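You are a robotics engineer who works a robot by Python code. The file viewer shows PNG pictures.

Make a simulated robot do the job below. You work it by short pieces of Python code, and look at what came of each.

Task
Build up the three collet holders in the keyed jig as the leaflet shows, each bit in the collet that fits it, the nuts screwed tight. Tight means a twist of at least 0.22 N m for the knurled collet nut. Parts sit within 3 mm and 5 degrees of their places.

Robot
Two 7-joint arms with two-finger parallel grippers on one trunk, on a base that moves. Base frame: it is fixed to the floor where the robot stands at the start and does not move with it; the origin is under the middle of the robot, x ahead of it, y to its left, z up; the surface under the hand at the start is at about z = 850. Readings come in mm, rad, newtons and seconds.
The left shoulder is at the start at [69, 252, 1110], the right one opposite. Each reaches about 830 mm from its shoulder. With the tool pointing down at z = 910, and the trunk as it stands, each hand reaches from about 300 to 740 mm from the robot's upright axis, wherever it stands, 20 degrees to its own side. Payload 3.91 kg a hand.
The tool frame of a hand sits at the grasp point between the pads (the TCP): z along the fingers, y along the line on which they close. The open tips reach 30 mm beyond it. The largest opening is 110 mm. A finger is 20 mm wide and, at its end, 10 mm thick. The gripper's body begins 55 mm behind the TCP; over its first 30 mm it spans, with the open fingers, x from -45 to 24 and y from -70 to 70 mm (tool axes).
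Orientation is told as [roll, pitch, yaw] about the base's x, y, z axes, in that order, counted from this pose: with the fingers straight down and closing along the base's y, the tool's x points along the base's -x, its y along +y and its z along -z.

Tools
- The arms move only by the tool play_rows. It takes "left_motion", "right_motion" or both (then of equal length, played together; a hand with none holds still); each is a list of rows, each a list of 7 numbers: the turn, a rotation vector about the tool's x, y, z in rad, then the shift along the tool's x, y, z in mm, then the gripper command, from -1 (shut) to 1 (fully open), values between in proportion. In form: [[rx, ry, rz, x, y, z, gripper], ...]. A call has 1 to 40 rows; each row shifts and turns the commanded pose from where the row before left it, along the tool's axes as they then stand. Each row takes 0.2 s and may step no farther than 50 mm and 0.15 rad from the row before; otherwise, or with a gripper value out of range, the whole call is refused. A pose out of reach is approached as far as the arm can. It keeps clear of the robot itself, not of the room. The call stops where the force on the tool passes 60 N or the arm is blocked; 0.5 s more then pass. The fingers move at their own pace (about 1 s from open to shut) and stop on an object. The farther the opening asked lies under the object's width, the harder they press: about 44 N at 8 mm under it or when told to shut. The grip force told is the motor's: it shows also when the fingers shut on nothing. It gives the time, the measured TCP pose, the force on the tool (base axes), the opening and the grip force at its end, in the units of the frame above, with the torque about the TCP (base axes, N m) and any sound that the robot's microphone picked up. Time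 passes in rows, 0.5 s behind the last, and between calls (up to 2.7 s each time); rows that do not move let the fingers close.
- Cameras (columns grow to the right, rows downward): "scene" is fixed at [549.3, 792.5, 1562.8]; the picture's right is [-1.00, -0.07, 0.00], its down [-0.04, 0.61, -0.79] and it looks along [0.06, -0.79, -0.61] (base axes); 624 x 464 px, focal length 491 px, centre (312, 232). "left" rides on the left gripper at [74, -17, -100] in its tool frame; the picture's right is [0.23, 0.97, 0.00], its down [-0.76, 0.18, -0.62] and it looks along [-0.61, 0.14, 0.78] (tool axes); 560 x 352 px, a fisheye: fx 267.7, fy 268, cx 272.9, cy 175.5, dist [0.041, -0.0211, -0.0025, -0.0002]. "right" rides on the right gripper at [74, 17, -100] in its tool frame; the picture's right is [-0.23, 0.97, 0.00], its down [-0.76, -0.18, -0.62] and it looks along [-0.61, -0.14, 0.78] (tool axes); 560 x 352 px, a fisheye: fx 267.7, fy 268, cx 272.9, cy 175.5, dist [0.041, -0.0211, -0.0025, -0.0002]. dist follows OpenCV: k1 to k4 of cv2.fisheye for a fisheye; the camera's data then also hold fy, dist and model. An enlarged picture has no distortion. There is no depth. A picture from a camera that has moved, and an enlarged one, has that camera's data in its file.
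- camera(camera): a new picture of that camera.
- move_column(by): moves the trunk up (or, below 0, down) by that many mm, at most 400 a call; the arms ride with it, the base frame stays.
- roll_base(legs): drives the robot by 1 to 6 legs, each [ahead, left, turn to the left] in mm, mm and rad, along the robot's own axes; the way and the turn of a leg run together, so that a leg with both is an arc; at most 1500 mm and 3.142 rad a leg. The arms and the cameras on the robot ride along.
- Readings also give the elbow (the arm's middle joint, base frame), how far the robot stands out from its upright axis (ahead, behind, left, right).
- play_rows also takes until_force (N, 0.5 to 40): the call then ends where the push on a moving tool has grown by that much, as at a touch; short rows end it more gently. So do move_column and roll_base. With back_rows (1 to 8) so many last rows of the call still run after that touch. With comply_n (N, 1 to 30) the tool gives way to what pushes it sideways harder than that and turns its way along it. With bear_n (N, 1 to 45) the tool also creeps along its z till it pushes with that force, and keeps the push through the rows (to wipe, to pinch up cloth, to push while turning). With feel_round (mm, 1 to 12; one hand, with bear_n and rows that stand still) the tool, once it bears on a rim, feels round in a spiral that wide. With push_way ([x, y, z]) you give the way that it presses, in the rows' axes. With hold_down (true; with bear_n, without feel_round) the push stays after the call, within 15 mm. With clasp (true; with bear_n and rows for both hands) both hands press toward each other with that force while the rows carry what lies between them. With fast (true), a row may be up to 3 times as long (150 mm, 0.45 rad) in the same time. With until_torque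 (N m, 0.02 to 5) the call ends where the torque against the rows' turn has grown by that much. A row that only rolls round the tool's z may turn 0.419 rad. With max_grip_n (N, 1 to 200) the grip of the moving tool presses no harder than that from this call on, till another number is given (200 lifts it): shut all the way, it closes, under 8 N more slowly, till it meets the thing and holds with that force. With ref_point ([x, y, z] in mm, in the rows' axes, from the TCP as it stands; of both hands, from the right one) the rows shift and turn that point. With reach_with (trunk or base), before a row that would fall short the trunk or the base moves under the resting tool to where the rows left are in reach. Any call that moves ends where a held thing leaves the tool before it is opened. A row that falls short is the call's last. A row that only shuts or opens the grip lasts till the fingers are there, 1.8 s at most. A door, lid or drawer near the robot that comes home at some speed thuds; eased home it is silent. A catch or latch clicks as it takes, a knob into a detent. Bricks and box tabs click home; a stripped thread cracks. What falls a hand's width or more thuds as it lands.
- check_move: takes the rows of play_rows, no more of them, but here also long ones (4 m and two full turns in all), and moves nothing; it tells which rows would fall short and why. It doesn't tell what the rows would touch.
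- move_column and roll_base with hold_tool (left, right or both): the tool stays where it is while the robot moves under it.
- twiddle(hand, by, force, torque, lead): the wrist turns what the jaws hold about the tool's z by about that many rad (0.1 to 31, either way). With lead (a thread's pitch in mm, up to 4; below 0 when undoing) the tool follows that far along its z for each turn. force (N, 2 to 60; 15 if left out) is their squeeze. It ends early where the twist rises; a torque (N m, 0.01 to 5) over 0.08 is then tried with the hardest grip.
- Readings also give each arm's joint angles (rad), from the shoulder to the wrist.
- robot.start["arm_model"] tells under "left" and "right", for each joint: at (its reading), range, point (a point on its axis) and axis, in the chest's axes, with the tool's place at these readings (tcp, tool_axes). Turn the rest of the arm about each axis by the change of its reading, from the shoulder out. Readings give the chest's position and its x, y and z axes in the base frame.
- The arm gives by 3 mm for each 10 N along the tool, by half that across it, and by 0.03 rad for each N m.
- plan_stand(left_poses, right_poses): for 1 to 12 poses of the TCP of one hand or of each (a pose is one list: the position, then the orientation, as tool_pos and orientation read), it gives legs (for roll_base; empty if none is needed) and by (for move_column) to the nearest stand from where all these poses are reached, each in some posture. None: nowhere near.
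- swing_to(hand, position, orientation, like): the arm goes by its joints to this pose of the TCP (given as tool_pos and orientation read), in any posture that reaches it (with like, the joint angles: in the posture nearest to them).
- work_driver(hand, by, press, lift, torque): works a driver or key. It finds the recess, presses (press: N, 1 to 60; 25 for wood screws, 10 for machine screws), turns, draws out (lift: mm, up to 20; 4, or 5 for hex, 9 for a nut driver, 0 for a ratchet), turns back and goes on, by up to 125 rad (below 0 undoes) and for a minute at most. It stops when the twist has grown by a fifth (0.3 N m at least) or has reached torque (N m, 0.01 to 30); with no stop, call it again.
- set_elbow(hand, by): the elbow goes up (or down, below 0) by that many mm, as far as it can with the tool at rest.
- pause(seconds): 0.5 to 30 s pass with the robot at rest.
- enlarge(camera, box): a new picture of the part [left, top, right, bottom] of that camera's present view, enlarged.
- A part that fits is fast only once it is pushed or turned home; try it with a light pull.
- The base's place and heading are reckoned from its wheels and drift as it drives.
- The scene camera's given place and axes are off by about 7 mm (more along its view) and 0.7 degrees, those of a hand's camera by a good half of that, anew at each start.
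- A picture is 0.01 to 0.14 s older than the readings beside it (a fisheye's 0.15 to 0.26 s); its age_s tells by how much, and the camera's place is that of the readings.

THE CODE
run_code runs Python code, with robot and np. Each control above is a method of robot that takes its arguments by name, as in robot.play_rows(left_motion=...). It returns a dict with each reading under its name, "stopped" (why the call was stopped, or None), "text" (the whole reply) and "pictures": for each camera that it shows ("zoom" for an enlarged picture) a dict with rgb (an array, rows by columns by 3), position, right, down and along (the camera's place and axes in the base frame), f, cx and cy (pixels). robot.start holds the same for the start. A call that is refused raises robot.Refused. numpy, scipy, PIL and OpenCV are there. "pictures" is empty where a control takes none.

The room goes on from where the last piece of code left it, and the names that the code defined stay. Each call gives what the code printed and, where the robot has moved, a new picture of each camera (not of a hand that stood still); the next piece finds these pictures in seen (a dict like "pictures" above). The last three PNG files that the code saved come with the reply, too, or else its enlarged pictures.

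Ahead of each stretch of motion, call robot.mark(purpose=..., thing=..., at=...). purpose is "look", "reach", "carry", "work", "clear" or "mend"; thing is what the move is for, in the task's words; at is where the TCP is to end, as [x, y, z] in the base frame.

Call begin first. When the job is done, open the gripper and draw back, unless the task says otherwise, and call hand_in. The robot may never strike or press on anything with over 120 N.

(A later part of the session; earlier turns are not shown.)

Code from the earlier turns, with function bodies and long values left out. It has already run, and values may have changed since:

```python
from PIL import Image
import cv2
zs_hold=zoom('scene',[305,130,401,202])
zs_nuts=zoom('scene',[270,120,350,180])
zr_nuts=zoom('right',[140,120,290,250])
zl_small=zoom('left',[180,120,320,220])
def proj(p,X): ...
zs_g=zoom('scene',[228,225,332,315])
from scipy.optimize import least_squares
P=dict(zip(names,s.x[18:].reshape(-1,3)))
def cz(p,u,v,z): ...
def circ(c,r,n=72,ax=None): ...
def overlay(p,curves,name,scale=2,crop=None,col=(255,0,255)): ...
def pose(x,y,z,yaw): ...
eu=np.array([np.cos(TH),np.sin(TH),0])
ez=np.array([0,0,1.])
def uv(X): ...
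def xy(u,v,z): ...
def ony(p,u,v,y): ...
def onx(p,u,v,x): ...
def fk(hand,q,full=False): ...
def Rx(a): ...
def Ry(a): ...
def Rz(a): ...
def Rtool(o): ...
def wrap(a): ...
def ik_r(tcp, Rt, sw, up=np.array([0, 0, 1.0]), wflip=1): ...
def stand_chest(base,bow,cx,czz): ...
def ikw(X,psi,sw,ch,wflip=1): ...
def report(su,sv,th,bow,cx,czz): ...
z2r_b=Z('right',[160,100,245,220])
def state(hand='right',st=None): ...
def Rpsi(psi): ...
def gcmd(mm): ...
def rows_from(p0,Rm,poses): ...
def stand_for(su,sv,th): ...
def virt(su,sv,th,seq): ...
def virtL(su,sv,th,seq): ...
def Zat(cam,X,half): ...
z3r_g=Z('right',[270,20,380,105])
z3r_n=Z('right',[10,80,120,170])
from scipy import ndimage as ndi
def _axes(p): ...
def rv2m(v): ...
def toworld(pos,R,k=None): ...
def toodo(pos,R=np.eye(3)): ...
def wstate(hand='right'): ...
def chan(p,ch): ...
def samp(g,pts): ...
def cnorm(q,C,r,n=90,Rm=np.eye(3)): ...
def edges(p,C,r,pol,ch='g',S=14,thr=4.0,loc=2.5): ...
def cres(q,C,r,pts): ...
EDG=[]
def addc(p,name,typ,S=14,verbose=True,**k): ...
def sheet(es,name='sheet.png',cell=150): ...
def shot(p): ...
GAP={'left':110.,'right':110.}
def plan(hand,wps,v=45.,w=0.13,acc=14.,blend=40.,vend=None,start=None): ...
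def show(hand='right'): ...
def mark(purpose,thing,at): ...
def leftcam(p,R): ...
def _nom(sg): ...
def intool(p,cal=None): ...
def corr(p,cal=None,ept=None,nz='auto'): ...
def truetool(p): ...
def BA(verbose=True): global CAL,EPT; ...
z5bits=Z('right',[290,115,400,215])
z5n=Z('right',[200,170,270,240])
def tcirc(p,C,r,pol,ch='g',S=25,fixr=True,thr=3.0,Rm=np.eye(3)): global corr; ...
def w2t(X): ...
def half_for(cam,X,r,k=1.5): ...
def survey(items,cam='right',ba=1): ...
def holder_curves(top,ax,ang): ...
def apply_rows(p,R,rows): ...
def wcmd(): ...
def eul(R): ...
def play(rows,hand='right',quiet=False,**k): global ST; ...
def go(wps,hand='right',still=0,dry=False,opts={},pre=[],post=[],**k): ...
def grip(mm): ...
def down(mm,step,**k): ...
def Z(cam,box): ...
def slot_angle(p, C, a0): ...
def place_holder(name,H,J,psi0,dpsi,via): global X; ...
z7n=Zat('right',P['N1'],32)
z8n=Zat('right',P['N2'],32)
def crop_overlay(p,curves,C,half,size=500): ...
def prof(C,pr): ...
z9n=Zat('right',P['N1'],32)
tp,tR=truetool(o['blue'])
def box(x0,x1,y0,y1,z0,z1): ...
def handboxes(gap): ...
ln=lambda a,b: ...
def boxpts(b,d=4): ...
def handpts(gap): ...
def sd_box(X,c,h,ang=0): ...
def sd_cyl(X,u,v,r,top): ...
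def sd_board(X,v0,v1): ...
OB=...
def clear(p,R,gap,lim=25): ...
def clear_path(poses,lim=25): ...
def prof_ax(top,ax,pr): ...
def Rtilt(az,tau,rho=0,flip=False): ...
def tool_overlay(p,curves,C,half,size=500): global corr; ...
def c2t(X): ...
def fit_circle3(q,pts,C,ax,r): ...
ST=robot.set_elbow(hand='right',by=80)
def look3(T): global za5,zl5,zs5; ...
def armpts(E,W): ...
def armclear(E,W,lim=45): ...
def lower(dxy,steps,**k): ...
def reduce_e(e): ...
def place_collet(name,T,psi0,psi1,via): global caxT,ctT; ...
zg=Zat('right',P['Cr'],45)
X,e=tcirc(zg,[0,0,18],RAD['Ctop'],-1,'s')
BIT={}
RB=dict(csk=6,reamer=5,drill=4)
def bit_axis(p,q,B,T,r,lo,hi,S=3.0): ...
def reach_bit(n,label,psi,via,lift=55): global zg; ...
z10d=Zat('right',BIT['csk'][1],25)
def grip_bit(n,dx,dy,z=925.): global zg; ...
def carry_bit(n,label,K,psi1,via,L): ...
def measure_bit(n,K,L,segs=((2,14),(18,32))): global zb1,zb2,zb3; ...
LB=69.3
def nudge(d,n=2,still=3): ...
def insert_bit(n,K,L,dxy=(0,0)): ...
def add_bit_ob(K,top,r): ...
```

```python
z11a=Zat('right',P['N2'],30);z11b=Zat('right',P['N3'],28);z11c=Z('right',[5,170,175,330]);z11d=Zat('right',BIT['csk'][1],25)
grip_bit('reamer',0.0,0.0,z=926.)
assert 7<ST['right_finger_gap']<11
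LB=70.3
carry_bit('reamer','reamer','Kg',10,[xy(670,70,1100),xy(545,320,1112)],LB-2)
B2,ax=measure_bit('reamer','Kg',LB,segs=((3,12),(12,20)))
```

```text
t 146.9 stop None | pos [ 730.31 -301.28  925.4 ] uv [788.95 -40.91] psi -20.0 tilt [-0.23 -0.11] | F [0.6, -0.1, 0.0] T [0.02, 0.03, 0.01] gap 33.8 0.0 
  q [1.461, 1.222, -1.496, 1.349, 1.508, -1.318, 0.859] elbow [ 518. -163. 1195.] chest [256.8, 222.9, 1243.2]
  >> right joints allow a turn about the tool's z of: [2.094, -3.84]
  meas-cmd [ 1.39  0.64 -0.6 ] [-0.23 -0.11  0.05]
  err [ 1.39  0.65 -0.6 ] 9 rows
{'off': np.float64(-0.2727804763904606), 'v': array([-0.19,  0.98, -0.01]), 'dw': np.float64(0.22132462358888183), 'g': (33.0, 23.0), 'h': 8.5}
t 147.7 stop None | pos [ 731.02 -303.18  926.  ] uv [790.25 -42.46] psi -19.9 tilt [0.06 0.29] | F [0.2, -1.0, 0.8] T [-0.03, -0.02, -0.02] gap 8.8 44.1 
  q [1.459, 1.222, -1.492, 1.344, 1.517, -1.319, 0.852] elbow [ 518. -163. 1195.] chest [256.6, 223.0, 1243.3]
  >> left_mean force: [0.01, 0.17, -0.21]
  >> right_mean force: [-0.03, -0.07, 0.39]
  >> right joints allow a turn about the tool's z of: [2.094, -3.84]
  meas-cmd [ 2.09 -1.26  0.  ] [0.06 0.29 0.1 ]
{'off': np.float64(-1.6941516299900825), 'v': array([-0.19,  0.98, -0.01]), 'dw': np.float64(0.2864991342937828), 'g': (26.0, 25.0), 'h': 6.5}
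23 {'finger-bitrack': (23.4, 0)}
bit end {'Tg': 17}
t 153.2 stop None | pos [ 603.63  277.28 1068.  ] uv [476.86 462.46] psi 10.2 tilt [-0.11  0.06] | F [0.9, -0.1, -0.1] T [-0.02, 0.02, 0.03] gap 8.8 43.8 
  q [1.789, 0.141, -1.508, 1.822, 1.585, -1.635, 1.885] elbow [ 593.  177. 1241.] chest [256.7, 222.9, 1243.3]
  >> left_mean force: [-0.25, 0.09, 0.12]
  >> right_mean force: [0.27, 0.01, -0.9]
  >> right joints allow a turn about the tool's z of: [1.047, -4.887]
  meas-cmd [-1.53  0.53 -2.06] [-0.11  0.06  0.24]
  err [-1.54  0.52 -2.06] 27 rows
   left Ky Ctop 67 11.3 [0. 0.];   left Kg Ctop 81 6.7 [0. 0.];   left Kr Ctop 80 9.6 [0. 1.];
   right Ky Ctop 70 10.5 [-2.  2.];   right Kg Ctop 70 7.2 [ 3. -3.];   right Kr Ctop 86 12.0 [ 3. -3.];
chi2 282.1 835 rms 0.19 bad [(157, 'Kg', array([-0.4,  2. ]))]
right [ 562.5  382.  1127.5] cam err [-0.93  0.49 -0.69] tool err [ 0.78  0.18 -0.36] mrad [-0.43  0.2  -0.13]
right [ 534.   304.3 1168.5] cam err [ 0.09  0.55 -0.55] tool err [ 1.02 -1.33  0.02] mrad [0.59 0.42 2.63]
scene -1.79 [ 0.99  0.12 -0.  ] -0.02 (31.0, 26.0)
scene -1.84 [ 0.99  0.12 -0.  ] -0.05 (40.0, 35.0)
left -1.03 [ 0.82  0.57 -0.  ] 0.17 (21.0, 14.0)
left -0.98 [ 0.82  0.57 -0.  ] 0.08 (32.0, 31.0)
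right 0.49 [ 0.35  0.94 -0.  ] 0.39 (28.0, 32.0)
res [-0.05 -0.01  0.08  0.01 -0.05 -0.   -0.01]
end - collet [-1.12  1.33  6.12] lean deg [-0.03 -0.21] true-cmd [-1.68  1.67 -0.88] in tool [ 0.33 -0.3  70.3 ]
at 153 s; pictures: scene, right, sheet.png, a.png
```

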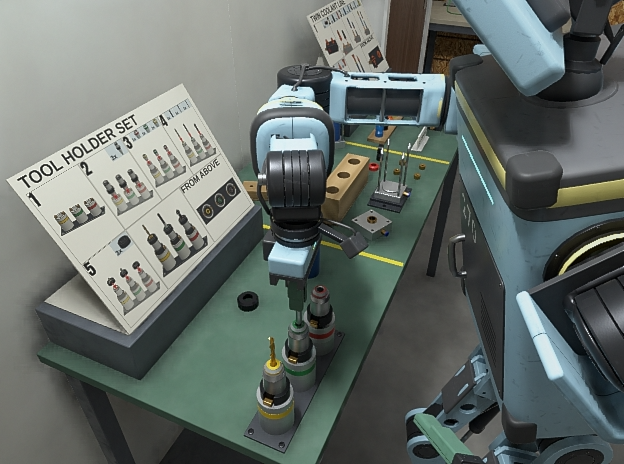

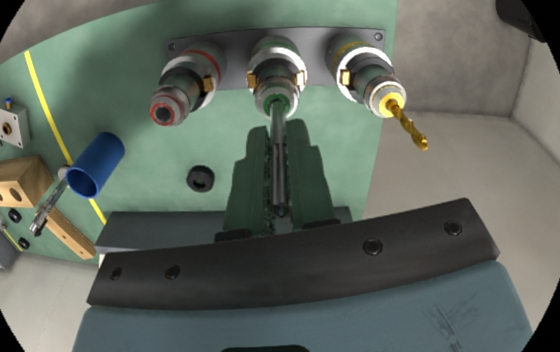

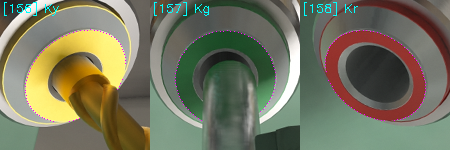

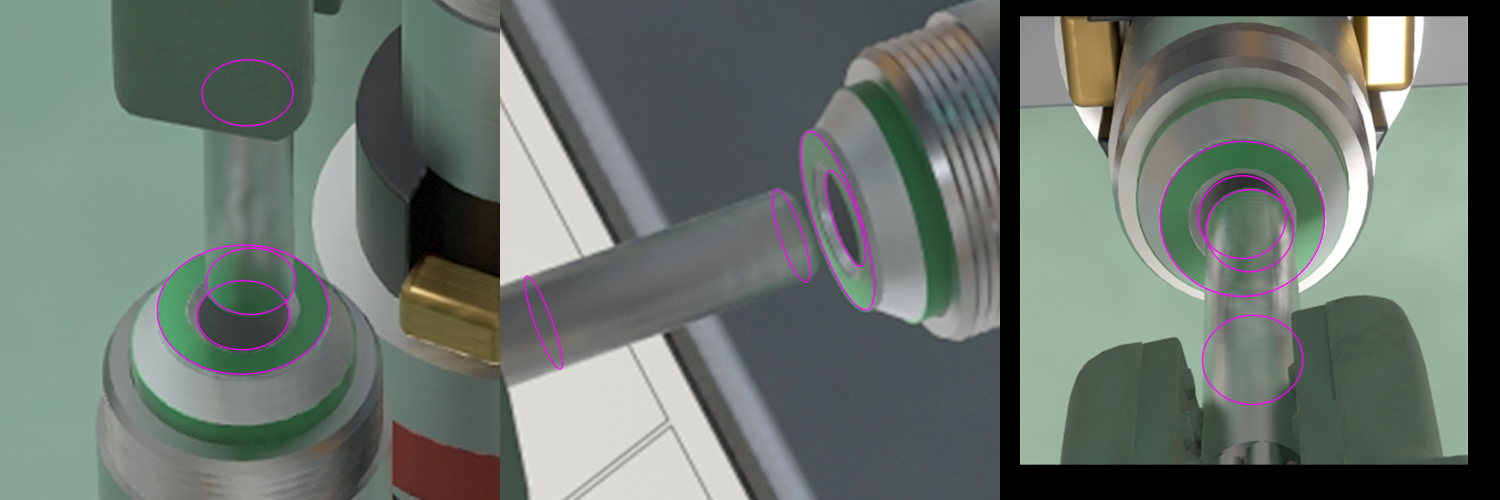

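```python
del EDG[157]
insert_bit('reamer','Kg',LB,(0.95,-1.1))
c=BIT['csk'][1];im=np.hstack([crop_overlay(p,[np.array([c-[0,0,10],c-[0,0,10]+12*eu])],c-[0,0,8],18) for p in (z10d,z11d,z5bits)])
Image.fromarray((255*(im/255.)**0.6).astype(np.uint8)).save('b.png')
for q in ((149.5,259),(131,221),(79,263),(97,286)):
    d=uv(cz(z5bits,*q,c[2]-(9 if q[1]>230 else 18))-c);print(np.degrees(np.arctan2(d[1],d[0])),np.hypot(*d[:2]))
```

```text
t 156.7 stop stopped in row 15 (right hand): the force on the tool changed by as much as was asked; the commanded pose now lies on the row's line, as far along as the tool got | pos [ 604.89  276.51 1030.7 ] uv [478.3  462.15] psi 10.3 tilt [-0.11  0.06] | F [0.2, 0.5, -1.0] T [0.0, -0.01, 0.01] gap 8.8 43.8 
  q [1.726, 0.148, -1.56, 1.826, 1.508, -1.592, 1.878] elbow [ 596.  174. 1216.] chest [256.7, 222.9, 1243.2]
  >> right joints allow a turn about the tool's z of: [1.222, -4.887]
  >> stopped in row 15 (right hand): the force on the tool changed by as much as was asked; the commanded pose now lies on the row's line, as far along as the tool got
  meas-cmd [-1.08  0.83  0.  ] [-0.11  0.06  0.24]
   right Ky Ctop 71 10.2 [-3.  5.];   right Kr Ctop 88 12.0 [14.  1.];
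chi2 268.8 847 rms 0.13 bad []
right [ 534.   304.3 1168.5] cam err [-0.04  0.37 -0.5 ] tool err [ 0.89 -1.51  0.07] mrad [-0.02  0.64  1.98]
right [ 535.9  302.5 1129.4] cam err [ 0.72  0.26 -0.86] tool err [ 0.92 -0.76  0.48] mrad [-0.37  0.74  1.36]
depth 32.78781929886054 tips above collet 7.512180701139414 [ 0.27  0.22 37.51]
49.010974753240966 9.318939146590372
98.97821892514521 8.153230618793605
-127.89134058495576 9.330895520309648
-67.43016363064933 9.319557018950977
at 157 s; pictures: scene, right, sheet.png, a.png, b.png
```

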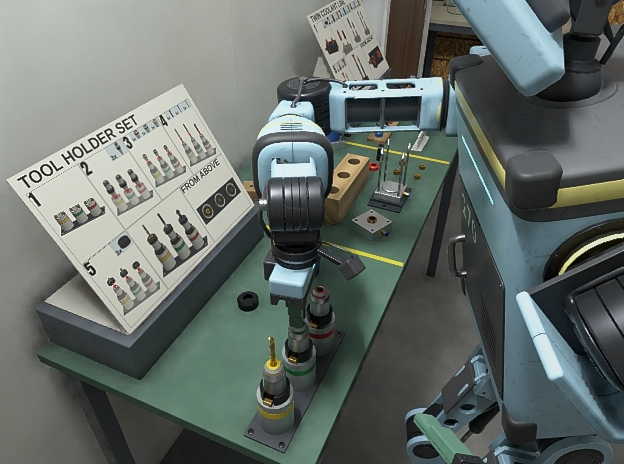

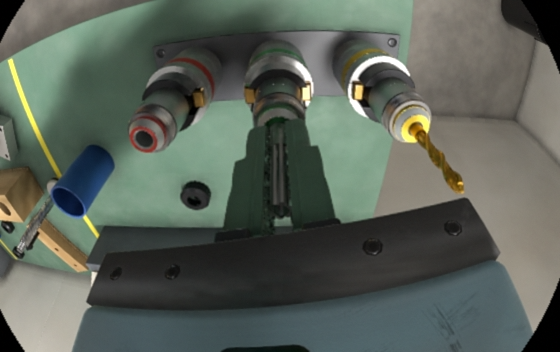

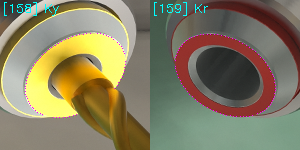

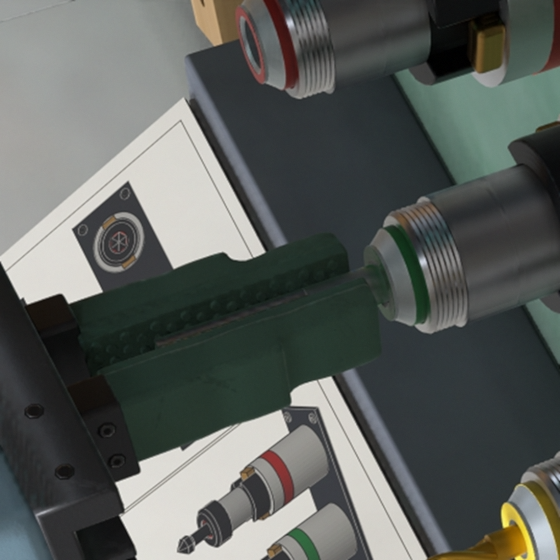

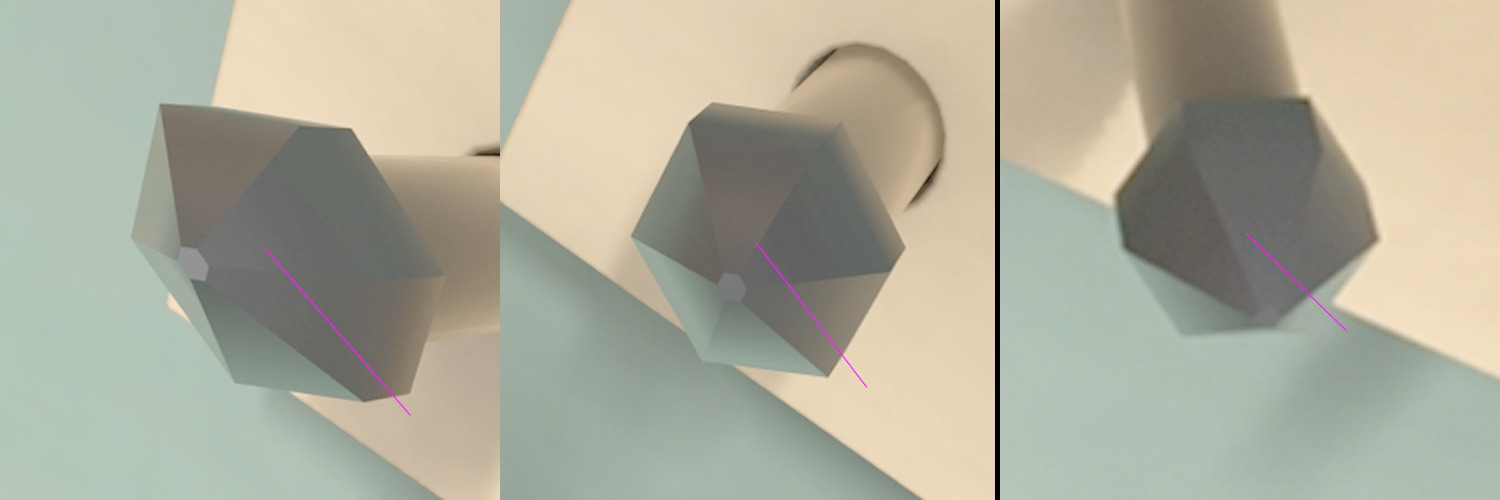

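```python
mark('clear','reamer',wcmd()[0]+[0,0,95]);play(grip(34),quiet=True);add_bit_ob('Kg',1061,5)
reach_bit('csk','countersink',-9,[xy(640,130,1100)],lift=100)
```

```text
22 {'finger-Tg': (24.9, 0), 'finger-bitKg': (11.3, 0), 'body-bitKg': (33.6, 0)}
t 162.6 stop None | pos [ 669.64 -300.73  972.  ] uv [731.57 -60.59] psi -8.8 tilt [-0.11  0.  ] | F [0.2, -0.1, -0.3] T [0.04, -0.03, 0.01] gap 34.2 0.0 
  q [1.428, 1.433, -1.4, 1.648, 1.506, -1.393, 0.749] elbow [ 464. -211. 1220.] chest [255.8, 223.5, 1244.7]
  >> left_mean force: [0.18, 0.22, 0.02]
  >> right_mean force: [-0.13, -0.24, -0.33]
  >> right joints allow a turn about the tool's z of: [2.094, -3.665]
  meas-cmd [ 0.97  0.42 -0.  ] [-0.11  0.    0.17]
  err [ 0.96  0.43 -0.  ] 25 rows
{'off': np.float64(-0.4176141860555304), 'v': array([-0.19,  0.98, -0.  ]), 'dw': np.float64(-0.012581546109184383), 'g': (19.0, 27.0), 'h': 10.5}
at 163 s; pictures: scene, right, a.png
```

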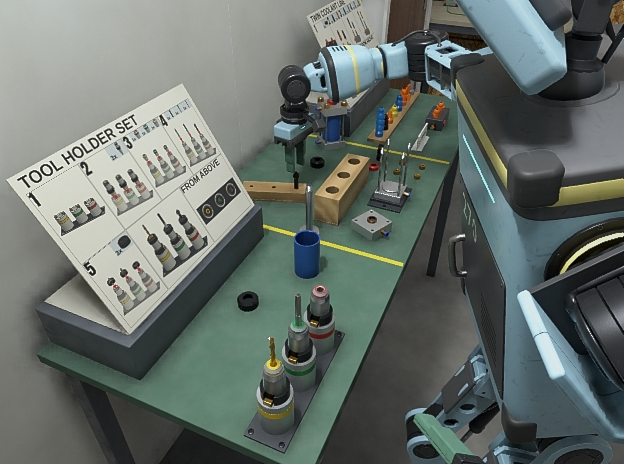

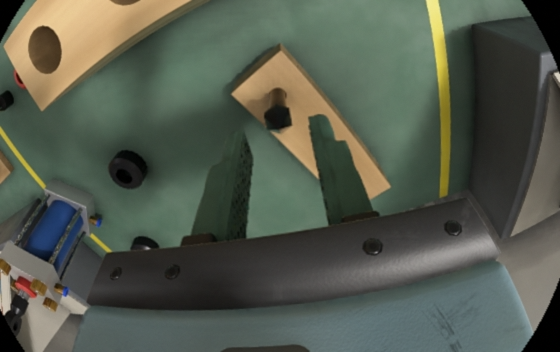

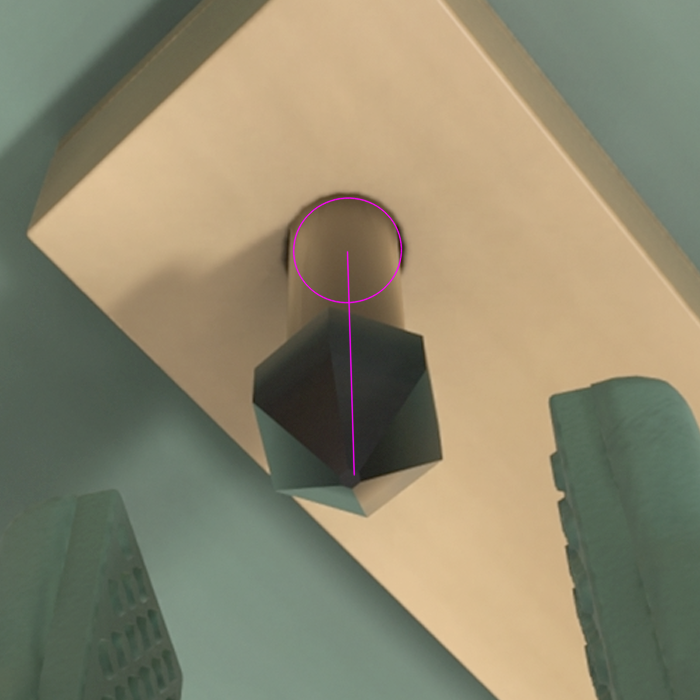

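```python
z12a=Zat('right',P['N2'],32)
grip_bit('csk',0.3,-0.2,z=928.)
assert 12<ST['right_finger_gap']<20
LB=72.5
carry_bit('csk','countersink','Kr',10,[xy(650,70,1105),xy(550,250,1112)],LB-1)
B2,ax=measure_bit('csk','Kr',LB,segs=((3,12),(12,22)))
```

```text
t 164.3 stop None | pos [ 670.04 -300.33  926.  ] uv [731.81 -60.08] psi -8.8 tilt [-0.11  0.  ] | F [-0.5, 0.0, 1.4] T [0.02, 0.01, 0.01] gap 34.2 0.0 
  q [1.463, 1.403, -1.559, 1.609, 1.501, -1.265, 0.75] elbow [ 472. -203. 1212.] chest [256.5, 223.6, 1242.7]
  >> right joints allow a turn about the tool's z of: [2.269, -3.665]
  meas-cmd [ 1.72  0.85 -2.  ] [-0.11  0.    0.17]
  err [ 1.72  0.86 -2.  ] 7 rows
{'off': np.float64(-0.24163291548323645), 'v': array([-0.19,  0.98, -0.  ]), 'dw': np.float64(0.12045679925961358), 'g': (20.0, 23.0), 'h': 8.5}
t 165.1 stop None | pos [ 669.74 -300.03  928.  ] uv [731.43 -59.9 ] psi -8.8 tilt [-0.11  0.  ] | F [0.9, 0.8, 0.0] T [0.0, -0.01, -0.03] gap 17.4 44.3 
  q [1.464, 1.405, -1.557, 1.611, 1.501, -1.267, 0.75] elbow [ 472. -203. 1212.] chest [256.5, 223.6, 1242.7]
  >> left_mean force: [0.0, 0.1, 0.01]
  >> right_mean force: [0.16, -0.33, 0.26]
  >> right joints allow a turn about the tool's z of: [2.269, -3.665]
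  meas-cmd [1.42 1.15 0.  ] [-0.11  0.    0.17]
{'off': np.float64(-0.4688579242567183), 'v': array([-0.19,  0.98, -0.  ]), 'dw': np.float64(0.0004411028871652567), 'g': (31.0, 38.0), 'h': 6.5}
21 {'finger-bitrack': (25.3, 0)}
bit end {'piston': 39, 'Tr': 17}
t 170.2 stop None | pos [ 575.32  196.25 1073.8 ] uv [477.14 376.62] psi 10.4 tilt [-0.11  0.06] | F [0.5, 0.2, -0.9] T [0.02, -0.02, -0.01] gap 17.4 44.4 
  q [1.768, 0.387, -1.47, 2.121, 1.604, -1.662, 1.934] elbow [ 609.   95. 1235.] chest [256.5, 223.6, 1242.8]
  >> left_mean force: [-0.22, 0.37, -0.26]
  >> right_mean force: [-0.02, 0.1, -0.77]
  >> right joints allow a turn about the tool's z of: [1.047, -4.887]
  meas-cmd [-0.85  0.01  0.54] [-0.11  0.06  0.42]
  err [-0.85  0.01  0.54] 25 rows
   left Ky Ctop 66 11.3 [1. 0.];   left Kg Ctop 77 9.9 [-1.  0.];   left Kr Ctop 62 8.2 [0. 1.];
   right Ky Ctop 72 10.3 [-14.  21.];   right Kg Ctop 66 8.6 [-12.  25.];   right Kr Ctop 69 9.1 [-1. 23.];
chi2 325.7 874 rms 0.17 bad [(162, 'Kr', array([0.4, 0.9]))]
right [ 535.9  302.5 1129.4] cam err [ 0.69  0.22 -0.83] tool err [ 0.9  -0.81  0.51] mrad [-0.27  0.71  1.12]
right [ 508.   219.8 1173.6] cam err [ 1.95 -1.28 -0.33] tool err [-0.05  0.49 -0.36] mrad [-1.72  0.53  0.76]
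scene 0.78 [ 1.    0.05 -0.  ] -0.63 (26.0, 31.0)
scene 0.77 [ 1.    0.05 -0.  ] -0.56 (28.0, 29.0)
left -0.51 [ 0.9   0.45 -0.  ] -0.31 (40.0, 34.0)
left -0.43 [ 0.9   0.45 -0.  ] -0.15 (40.0, 40.0)
right -1.56 [ 0.33  0.94 -0.  ] -0.12 (40.0, 32.0)
res [ 0.01 -0.01 -0.    0.02  0.01]
end - collet [ 1.1  -1.88  8.78] lean deg [0.39 0.19] true-cmd [-0.24 -0.69  0.79] in tool [-0.61 -0.75 72.5 ]
at 170 s; pictures: scene, right, sheet.png, a.png
```

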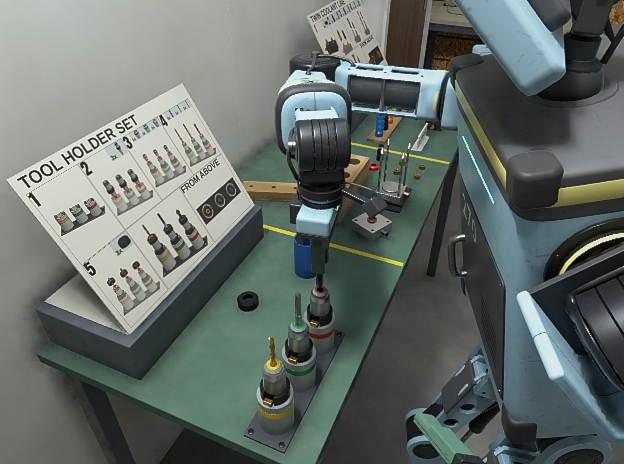

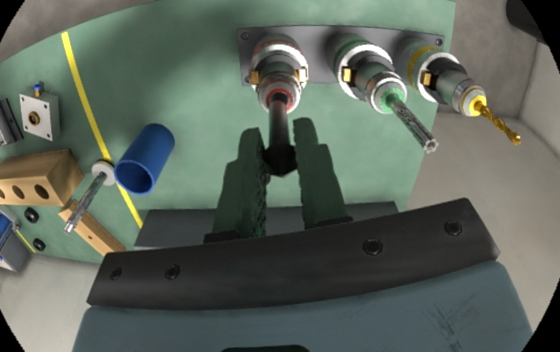

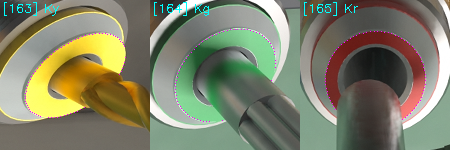

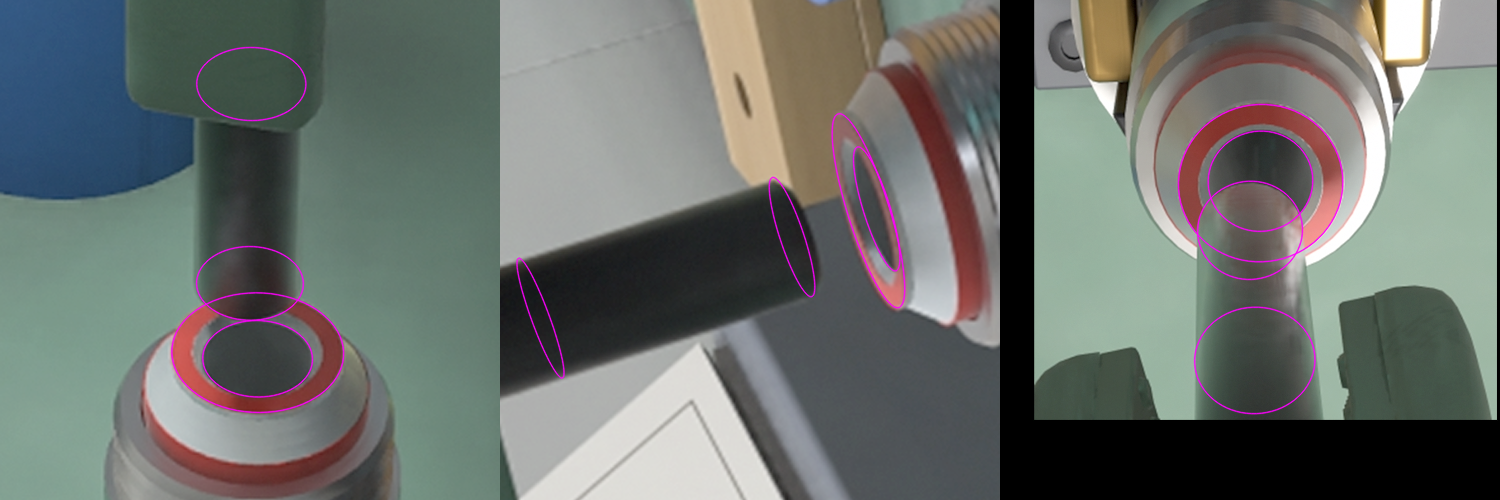

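```python
del EDG[162]
RB['csk']=5.85;LB=73.3
nudge([-1.25,1.65,-5.0])
B2,ax=measure_bit('csk','Kr',LB,segs=((5,13),(13,22)))
d=(P['Kr']-B2)[:2]
if np.linalg.norm(d)<1.2: insert_bit('csk','Kr',LB,0.7*d)
```

```text
t 171.3 stop None | pos [ 574.09  198.54 1067.8 ] uv [475.22 378.37] psi 10.4 tilt [-0.11  0.06] | F [0.0, -0.6, -0.2] T [0.01, -0.01, -0.01] gap 17.4 43.8 
  q [1.761, 0.382, -1.478, 2.119, 1.592, -1.656, 1.937] elbow [ 610.   96. 1233.] chest [256.4, 223.6, 1242.8]
  >> left_mean force: [-0.32, -0.24, 0.05]
  >> right_mean force: [0.45, 0.09, -0.84]
  >> right joints allow a turn about the tool's z of: [1.047, -4.887]
  meas-cmd [-0.81  0.65 -0.46] [-0.11  0.06  0.42]
   left Ky Ctop 73 11.2 [1. 0.];   left Kg Ctop 76 9.7 [-1.  0.];   left Kr Ctop 60 6.6 [0. 0.];
   right Ky Ctop 73 10.4 [3. 0.];   right Kg Ctop 67 9.5 [4. 0.];   right Kr Ctop 70 9.1 [7. 0.];
chi2 341.6 898 rms 0.18 bad []
right [ 508.   219.8 1173.6] cam err [ 1.98 -1.33 -0.19] tool err [-0.02  0.44 -0.22] mrad [-1.49  0.56  0.84]
right [ 506.5  223.2 1169.1] cam err [ 0.57  0.21 -0.26] tool err [-1.15  0.57 -1.3 ] mrad [-0.66 -0.62 -0.59]
scene 1.61 [ 1.    0.05 -0.  ] -0.37 (25.0, 39.0)
scene 1.48 [ 1.    0.05 -0.  ] -0.44 (26.0, 35.0)
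left 0.47 [ 0.9   0.44 -0.  ] -0.11 (40.0, 29.0)
left 0.55 [ 0.9   0.44 -0.  ] -0.01 (40.0, 39.0)
right -0.85 [ 0.34  0.94 -0.  ] 0.11 (20.0, 34.0)
res [-0.15 -0.04  0.21  0.05 -0.11 -0.   -0.05]
end - collet [1.12 0.   3.28] lean deg [-0.08 -1.  ] true-cmd [ 0.73 -0.33  1.05] in tool [-1.08 -0.72 73.3 ]
t 174.5 stop stopped in row 13 (right hand): the force on the tool changed by as much as was asked; the commanded pose now lies on the row's line, as far along as the tool got | pos [ 574.75  197.07 1032.3 ] uv [476.33 377.2 ] psi 10.4 tilt [-0.   -0.23] | F [-0.3, -0.4, 1.1] T [-0.03, -0.04, 0.01] gap 17.4 44.2 
  q [1.696, 0.384, -1.536, 2.124, 1.494, -1.616, 1.937] elbow [ 609.   97. 1212.] chest [256.4, 223.6, 1242.7]
  >> right joints allow a turn about the tool's z of: [1.047, -4.887]
  >> stopped in row 13 (right hand): the force on the tool changed by as much as was asked; the commanded pose now lies on the row's line, as far along as the tool got
  meas-cmd [ 0.58 -0.85  0.  ] [-0.   -0.23  0.37]
   right Ky Ctop 78 10.4 [ -7. -11.];   right Kg Ctop 68 9.6 [ -4. -19.];
chi2 348.8 913 rms 0.18 bad []
right [ 506.5  223.2 1169.1] cam err [ 0.62  0.25 -0.26] tool err [-1.1   0.61 -1.3 ] mrad [-0.63 -0.62 -0.69]
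right [ 503.8  223.9 1130.4] cam err [-0.79  0.49 -1.5 ] tool err [-0.4  -0.65  0.11] mrad [-0.47 -0.05  1.2 ]
depth 33.82284381149498 tips above collet 9.477156188504978 [-0.48  1.65 39.48]
at 175 s; pictures: scene, right, sheet.png, a.png
```

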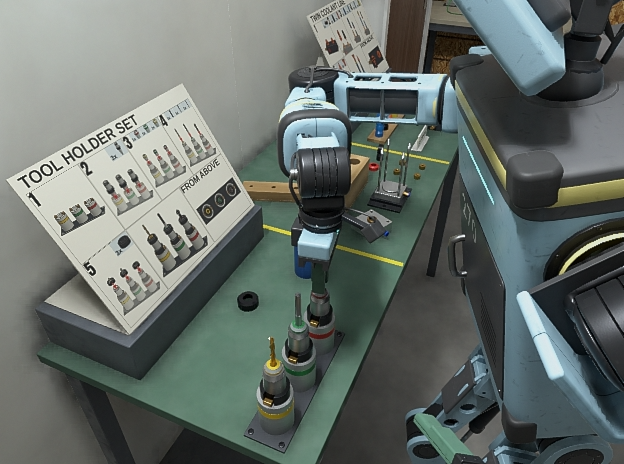

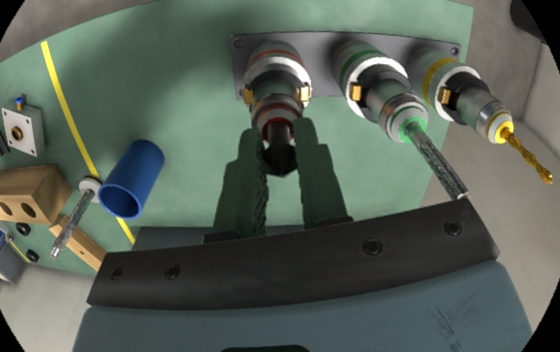

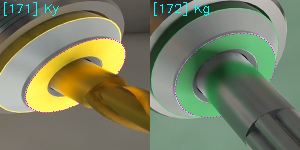

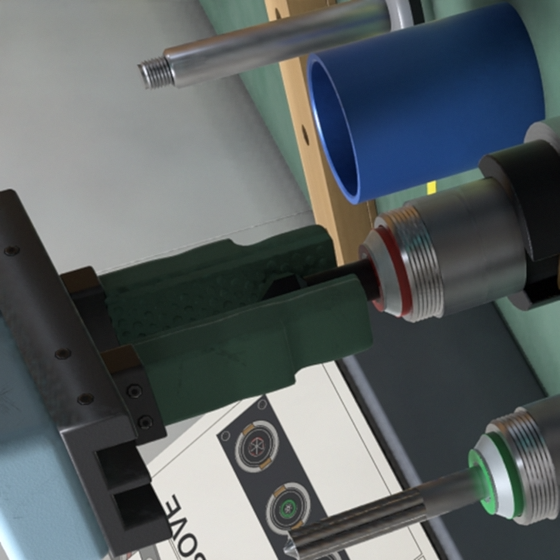

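```python
NP=[(0,17.6),(-3.5,21.),(-19,21.3)]
def hull_of(q,C,up=ez,pr=None):
    pts=np.vstack([proj(q,c) for c in prof_ax(np.array(C,float),up,pr or NP)]);i=cv2.convexHull(pts.astype(np.float32),returnPoints=False)[:,0];return pts[i]
def sdist(poly,pts):
    A=poly;D=np.roll(poly,-1,0)-A;t=np.clip(((pts[:,None]-A)*D).sum(2)/((D*D).sum(1)+1e-9),0,1);V=pts[:,None]-A-t[...,None]*D;n=np.linalg.norm(V,axis=2);i=n.argmin(1);k=np.arange(len(i))
    return n[k,i]*np.sign(V[k,i,0]*D[i,1]-V[k,i,1]*D[i,0])
def nut_outline(p,q,C,up=ez):
    h=hull_of(q,C,up);c=h.mean(0);g=ndi.gaussian_filter(p['rgb'][...,1].astype(np.float32),1.0);L=np.concatenate([[0],np.cumsum(np.linalg.norm(np.roll(h,-1,0)-h,axis=1))])
    s=np.linspace(0,L[-1],100,endpoint=False);hh=np.vstack([h,h[:1]]);a=np.stack([np.interp(s,L,hh[:,k]) for k in (0,1)],1);N=a-a.mean(0);rad=np.linalg.norm(N,axis=1).mean();N/=np.linalg.norm(N,axis=1)[:,None]
    o=np.linspace(-0.2*rad,0.2*rad,161);A=a[:,None]+o[None,:,None]*N[:,None];lg=np.log(g+15);G=samp(lg,A+N[:,None])-samp(lg,A-N[:,None]);j=G.argmax(1);ok=G.max(1)>0.15
    return (a+o[j][:,None]*N)[ok]
def fit_nut(obs,C,up=ez,fixz=False):
    ol=[(q,nut_outline(p,q,C,up)) for p,q in obs]
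    s=least_squares(lambda x:np.concatenate([sdist(hull_of(q,x,up),o) for q,o in ol]+[[(x[2]-C[2])*(100 if fixz else 0.1)]]),np.array(C,float),loss='cauchy',f_scale=2.,diff_step=None,x_scale=1.,jac='3-point')
    return s.x,round(float(np.median(np.abs(s.fun))),2)
for n,ps in (('N1',(zs_g,z7n,z9n,z3r_g,zl_small)),('N2',(zs_hold,z5n,z8n,zr_nuts)),('N3',(zs_nuts,zr_nuts,z3r_n,z2r_b))):
    C,m=fit_nut([(p,corr(p)) for p in ps],P[n]);print(n,C,m,C-P[n]);P[n+'f']=C
g,R=wcmd();mark('clear','countersink',g+[0,0,70]);play(grip(34),quiet=True);add_bit_ob('Kr',1037,9.5)
def hover_nut(n,wp,bl):
    global zg,X
    rows_,poses_=plan('right',wp,start=wcmd(),blend=bl,vend=6);print(len(rows_),clear_path(poses_,40),clear(P[n]+[0,0,17.5],wp[-1][1],60,40))
    mark('reach','collet nut',P[n]+[0,0,17.5]);r=go(wp,blend=bl,vend=6,still=3);assert r and not r['stopped']
    zg=Zat('right',P[n],60);C=c2t(P[n]);X,m=fit_nut([(zg,intool(zg))],C,-ez+[1e-6,0,0]);print(C,X,m)
    Image.fromarray(tool_overlay(zg,prof_ax(X,-ez+[1e-6,0,0],NP+[(0,10.3)]),X+[0,0,8],32,700)).save('a.png')
GN=P['N1f']+[0,0,17.5]
hover_nut('N1f',[(g+[0,0,72],R,34),(GN+[0,0,170],Rpsi(85),60),(GN+[0,0,28],Rpsi(85),60)],[0,25,70,0])
```

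```text
N1 [726.14 101.87 868.18] 0.56 [ 0.11 -0.25  0.18]
N2 [ 625.57 -480.39  868.43] 0.52 [ 0.61 -0.02  0.42]
N3 [ 716.   -601.95  868.16] 0.32 [ 0.42 -0.72  0.15]
20 {'finger-Tr': (26.1, 0), 'finger-bitKr': (6.2, 0), 'finger-lbase': (29.4, 16), 'finger-board': (28.4, 16), 'finger-table': (34.7, 19), 'body-board': (33.9, 19), 'body-lbase': (37.5, 19)} {'finger-table': 6.7, 'finger-lbase': 29.4, 'finger-board': 28.4, 'body-lbase': 18.9, 'body-board': 20.0}
t 179.8 stop None | pos [727.16 104.1  912.8 ] uv [651.   340.29] psi 85.0 tilt [ 0.06 -0.11] | F [0.3, 0.3, -0.4] T [0.01, 0.01, 0.01] gap 59.2 0.0 
  q [1.499, 0.552, -1.581, 1.649, 1.309, -1.429, 0.016] elbow [ 601.   33. 1156.] chest [256.2, 223.6, 1243.1]
  >> left_mean force: [-0.18, 0.1, -0.21]
  >> right_mean force: [0.2, -0.28, 0.0]
  >> right joints allow a turn about the tool's z of: [3.316, -2.967]
  meas-cmd [ 1.03  2.22 -0.88] [ 0.06 -0.11  0.03]
  err [ 1.02  2.22 -0.88] 23 rows
[-0.  -0.  45.5] [ 2.24 -0.68 43.3 ] 0.73
at 180 s; pictures: scene, right, a.png
```

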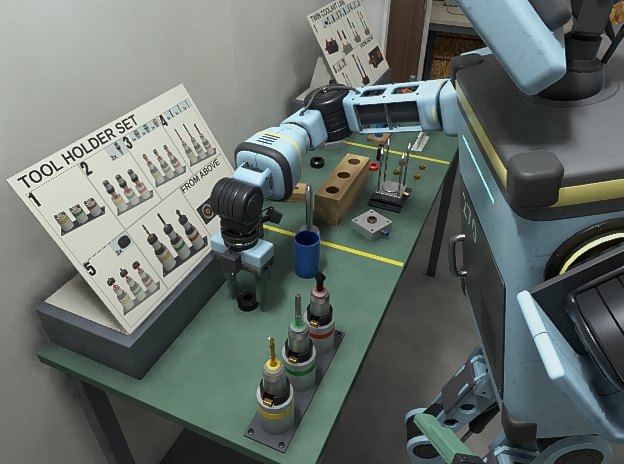

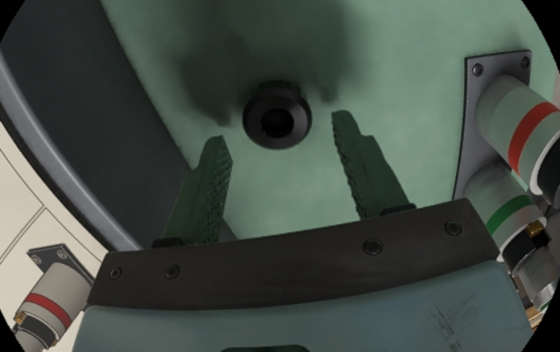

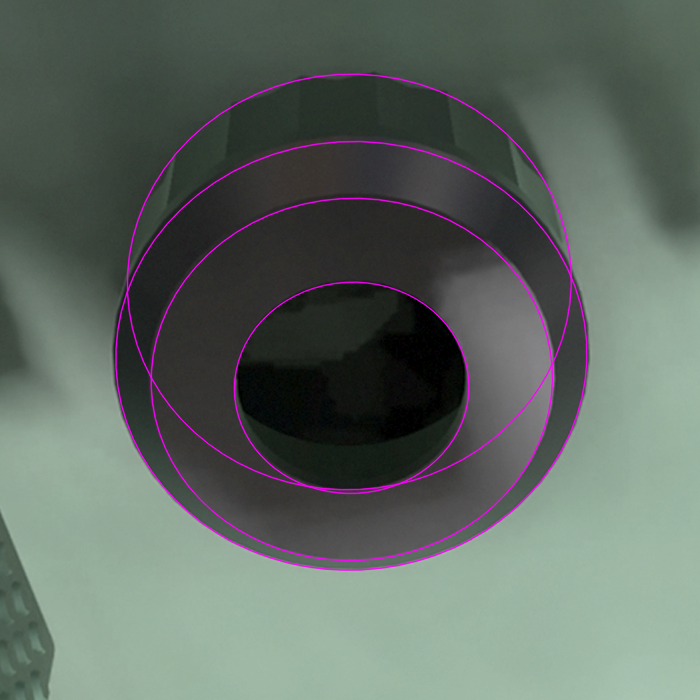

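```python
UPT=np.array([1e-6,0,-1.])
q=intool(zg)
for r_,pol in ((10.15,1),(17.9,1)):
    Xh,e=tcirc(zg,X,r_,pol,S=10,thr=1.0)
    if e: d=Xh-q['position'];k=(45-q['position'][2])/d[2];print(r_,Xh,e['n'],e['rms'],'at 45:',q['position']+k*d,r_*k)
NP=[(0,18.0),(-3.3,21.4),(-18.8,21.4)]
X,m=fit_nut([(zg,q)],[1.5,-0.8,45.],UPT);print(X,m)
def grip_nut(n,k=0.75):
    global zg,X
    t,R=wcmd();zt=0.5*(c2t(P[n])[2]+w2t(P[n])[2]);X,m=fit_nut([(zg,intool(zg))],[X[0],X[1],zt],UPT,True);print('fixed z',X,m)
    GC=t+R@(np.array([k*X[0],k*(X[1]+0.2),X[2]-17.7]))
    go([(GC+[0,0,18],R),(GC,R)],v=8,acc=4,vend=2.5,blend=5)
    zg=Zat('right',P[n],66);X,m=fit_nut([(zg,intool(zg))],[0,0,17.7],UPT);print(X,m)
    assert np.abs(X-[0,0,17.7]).max()<2.2
    play(([[0,0,0,float(0.7*X[0]),float(0.7*(X[1]+0.2)),0,gcmd(52)]] if np.hypot(X[0],X[1]+0.2)>0.8 else [])+grip(0))
    zg=Zat('right',P[n],66);X,m=fit_nut([(zg,intool(zg))],[0,0,17.7],UPT);Xh,e=tcirc(zg,X,10.2,1,S=10,thr=1.0);print(X,m,Xh)
    Image.fromarray(tool_overlay(zg,prof_ax(X,UPT,NP+[(0,10.2)]),X+[0,0,8],32,700)).save('a.png')
grip_nut('N1f')
```

```text
10.15 [ 2.83 -0.59 42.64] 71 0.14993738396669476 at 45: [ 1.61 -0.84 45.  ] 10.320700735625003
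[ 1.3  -0.89 45.66] 0.42
fixed z [ 1.65 -0.81 45.06] 0.43
t 181.5 stop None | pos [726.08 100.99 885.1 ] uv [651.01 337.  ] psi 85.0 tilt [0.06 0.  ] | F [-0.3, -0.2, -0.5] T [0.07, -0.01, -0.01] gap 59.2 0.1 
  q [1.456, 0.545, -1.597, 1.611, 1.272, -1.386, -0.005] elbow [ 594.   34. 1139.] chest [256.2, 223.7, 1243.1]
  >> right joints allow a turn about the tool's z of: [3.491, -2.967]
  meas-cmd [ 0.03  0.43 -1.23] [0.06 0.   0.03]
  err [ 0.03  0.43 -1.23] 6 rows
[-1.53  1.32 19.58] 1.77
t 182.5 stop None | pos [726.37 102.3  886.5 ] uv [650.86 338.33] psi 85.0 tilt [-0.06 -0.11] | F [0.8, -0.2, -0.1] T [0.02, -0.03, -0.02] gap 42.1 44.4 
  q [1.456, 0.543, -1.595, 1.616, 1.272, -1.389, 0.002] elbow [ 594.   34. 1139.] chest [256.2, 223.6, 1243.1]
  >> right joints allow a turn about the tool's z of: [3.491, -2.967]
  meas-cmd [0.85 0.32 0.17] [-0.06 -0.11  0.03]
[-1.5  -0.36 20.09] 2.7 [ 0.03 -0.1  17.03]
at 183 s; pictures: scene, right, a.png
```

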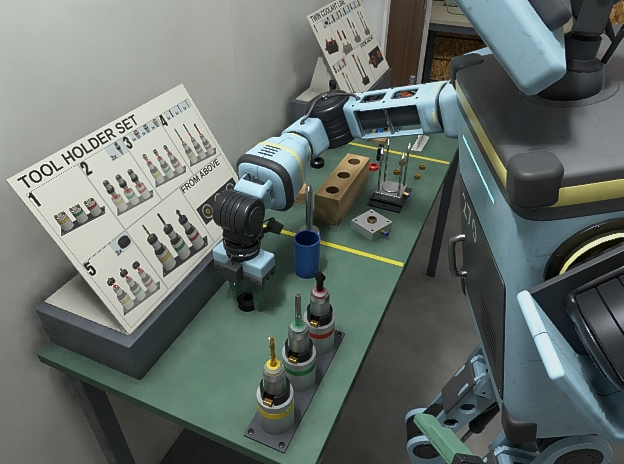

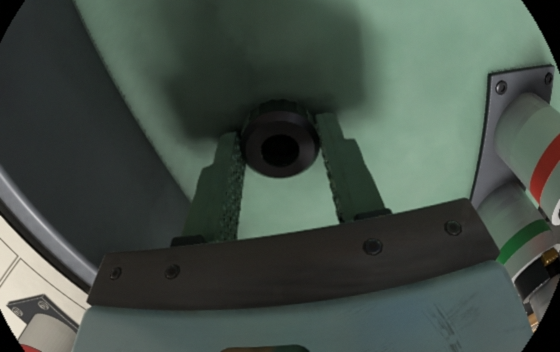

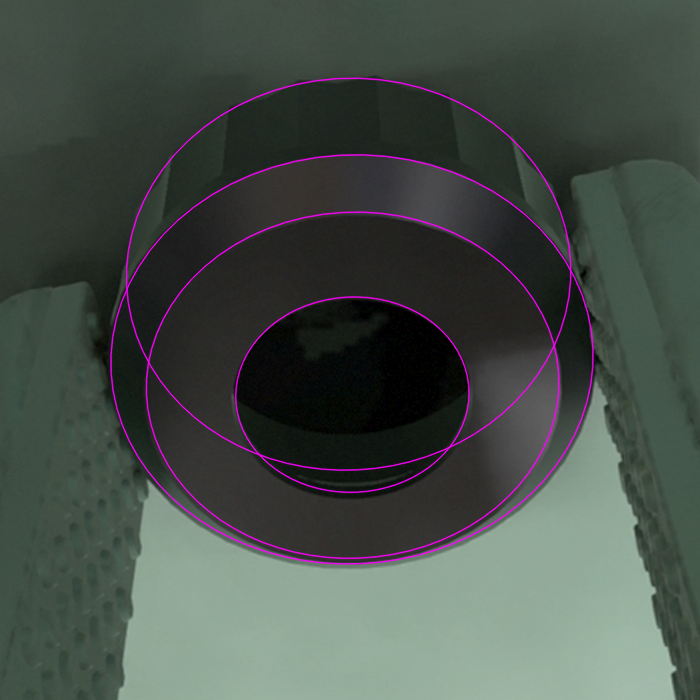

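```python
def nut_in_hand():
    z=Z('right',[225,85,340,200]);Xh,e=tcirc(z,[0,-0.2,18.],10.28,1,S=14,thr=1.0);print('nut in hand',Xh,e['n'],round(e['rms'],2));return Xh
XN=nut_in_hand()
def nut_look(K,others):
    global tp,tR
    o=survey(others,cam='left',ba=0);o=survey(others);tp,tR=truetool(list(o.values())[0]);top=tp+tR@XN
    print('nut top - collet top',top-P[K],'true-cmd',tp-wcmd()[0],'tilt',eul(tR))
    zs=Zat('scene',top-[0,0,15],32);zl=Zat('left',top-[0,0,15],36);zr=Z('right',[205,70,360,225])
    cs=prof_ax(top,-tR[:,2],NP+[(0,10.3)])+[circ(P['T'+K[1]],15.3)]
    Image.fromarray(np.hstack([crop_overlay(p,cs,top-[0,0,12],40) for p in (zs,zl,zr)])).save('a.png');return top
g,R=wcmd();Rg=Rpsi(190);hov=P['Ky']-Rg@[XN[0],XN[1],0]+[1.2,-0.5,0];hov[2]=1098
wp=[(np.array([g[0],g[1],960]),R),(np.array([g[0],g[1],1112]),None),(hov+[0,0,24],Rg),(hov,Rg)];bl=[0,0.1,70,20,0]
rows_,poses_=plan('right',wp,start=wcmd(),blend=bl,vend=6);print(len(rows_),clear_path([(p,R_,43) for p,R_,_ in poses_],40))
mark('carry','collet nut',P['Ky']+[0,0,24])
go(wp,blend=bl,vend=6,still=3)
top=nut_look('Ky',['Kg','Kr'])
```

```text
nut in hand [-0.52 -0.21 17.86] 74 0.11
22 {'finger-table': (15.7, 0), 'finger-lbase': (38.5, 0), 'finger-board': (37.5, 0), 'body-lbase': (23.4, 0), 'body-board': (25.0, 0), 'finger-bitKg': (36.6, 15), 'finger-bitKy': (22.7, 21)}
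t 187.6 stop None | pos [ 635.11  356.58 1097.8 ] uv [480.13 547.71] psi 190.2 tilt [-0.06  0.11] | F [-0.2, 0.2, -1.8] T [-0.04, -0.03, 0.0] gap 42.1 43.8 
  q [1.819, -0.099, -1.45, 1.45, 1.581, -1.689, -1.388] elbow [ 561.  248. 1252.] chest [257.0, 223.6, 1242.2]
  >> left_mean force: [-0.13, -0.07, 0.08]
  >> right_mean force: [-0.13, -0.08, -1.1]
  >> right joints allow a turn about the tool's z of: [4.363, -1.571]
  meas-cmd [ 1.1   0.73 -0.2 ] [-0.06  0.11  0.22]
  err [ 1.1   0.73 -0.2 ] 25 rows
   left Kg Ctop 72 4.8 [-1. -1.];   left Kr Ctop 54 5.9 [1. 3.];
   right Kg Ctop 64 7.7 [-6.  0.];   right Kr Ctop 66 9.0 [-12.  -2.];
chi2 393.5 934 rms 0.24 bad [(174, 'Kr', array([-1.1, -2.6]))]
right [ 503.8  223.9 1130.4] cam err [-0.77  0.51 -1.43] tool err [-0.38 -0.64  0.17] mrad [-0.55  0.    1.22]
right [ 705.8  323.6 1197.6] cam err [-0.11  0.18 -1.37] tool err [-0.73 -0.5  -0.94] mrad [-1.41  0.4  -1.33]
nut top - collet top [ 2.87  0.64 88.  ] true-cmd [1.3  0.97 0.85] tilt [ -0.05   0.11 190.14]
at 188 s; pictures: scene, right, sheet.png, a.png
```

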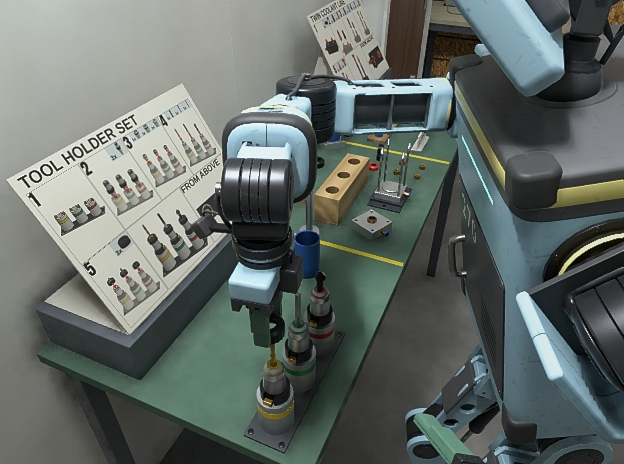

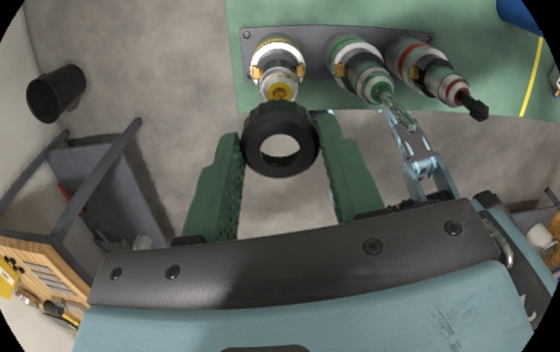

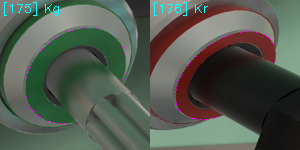

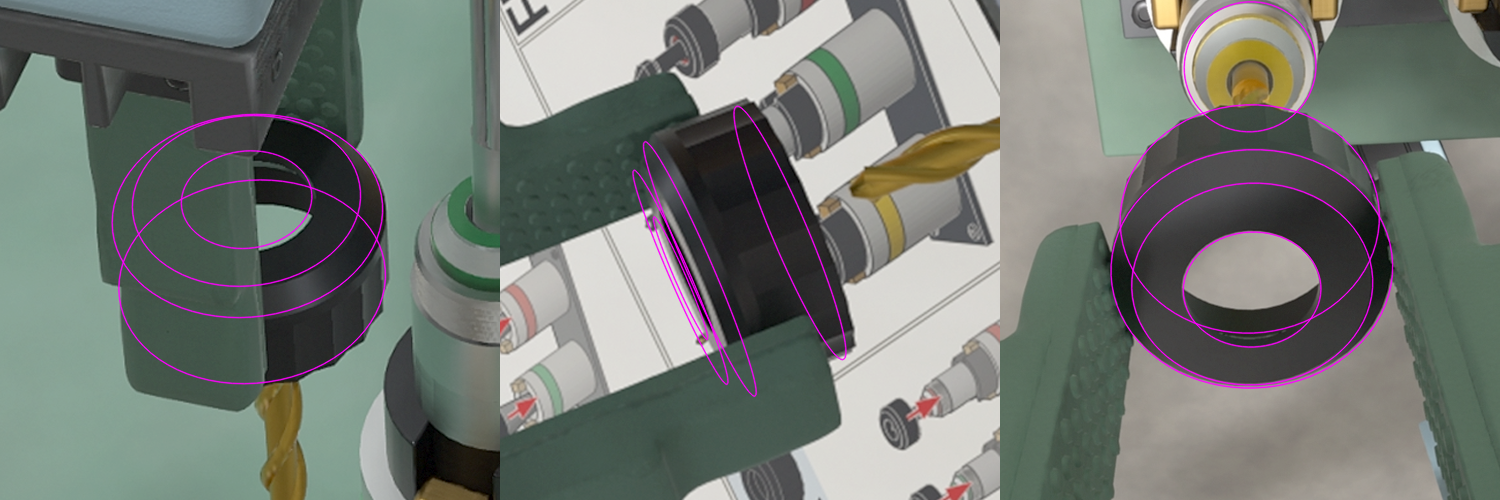

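```python
del EDG[174]
t,R=wcmd();d=np.array([-2.2,-0.6,0])
go([(t+d-[0,0,14],R),(t+d-[0,0,74.5],R)],v=14,acc=5,vend=3,blend=6,still=3)
top=nut_look('Ky',['Kg','Kr'])
```

```text
t 190.1 stop None | pos [ 632.    355.61 1023.3 ] uv [477.52 545.76] psi 190.2 tilt [-0.06  0.11] | F [0.3, -0.5, -0.7] T [0.01, 0.04, 0.0] gap 42.1 44.1 
  q [1.707, -0.087, -1.559, 1.471, 1.485, -1.581, -1.382] elbow [ 558.  243. 1214.] chest [256.3, 223.6, 1243.0]
  >> left_mean force: [-0.02, -0.07, 0.0]
  >> right_mean force: [0.07, -0.36, -0.76]
  >> right joints allow a turn about the tool's z of: [4.538, -1.571]
  meas-cmd [ 0.31  0.62 -0.2 ] [-0.06  0.11  0.22]
  err [ 0.3   0.62 -0.2 ] 12 rows
   left Kg Ctop 70 4.7 [0. 0.];   left Kr Ctop 52 5.8 [1. 3.];
   right Kg Ctop 57 5.6 [-25.  11.];   right Kr Ctop 69 8.9 [-27.   7.];
chi2 402.3 952 rms 0.23 bad [(177, 'Kr', array([-0.8, -2.1]))]
right [ 705.8  323.6 1197.6] cam err [ 0.27  0.01 -1.3 ] tool err [-0.34 -0.67 -0.87] mrad [-1.03  0.6  -1.4 ]
right [ 702.9  322.9 1122.7] cam err [-0.51  1.09 -0.88] tool err [-0.83  0.46 -0.05] mrad [-1.19  0.01  0.48]
nut top - collet top [ 0.29 -1.09 12.62] true-cmd [ 0.72 -0.03  0.17] tilt [ -0.04  -0.06 190.14]
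at 190 s; pictures: scene, right, sheet.png, a.png
```

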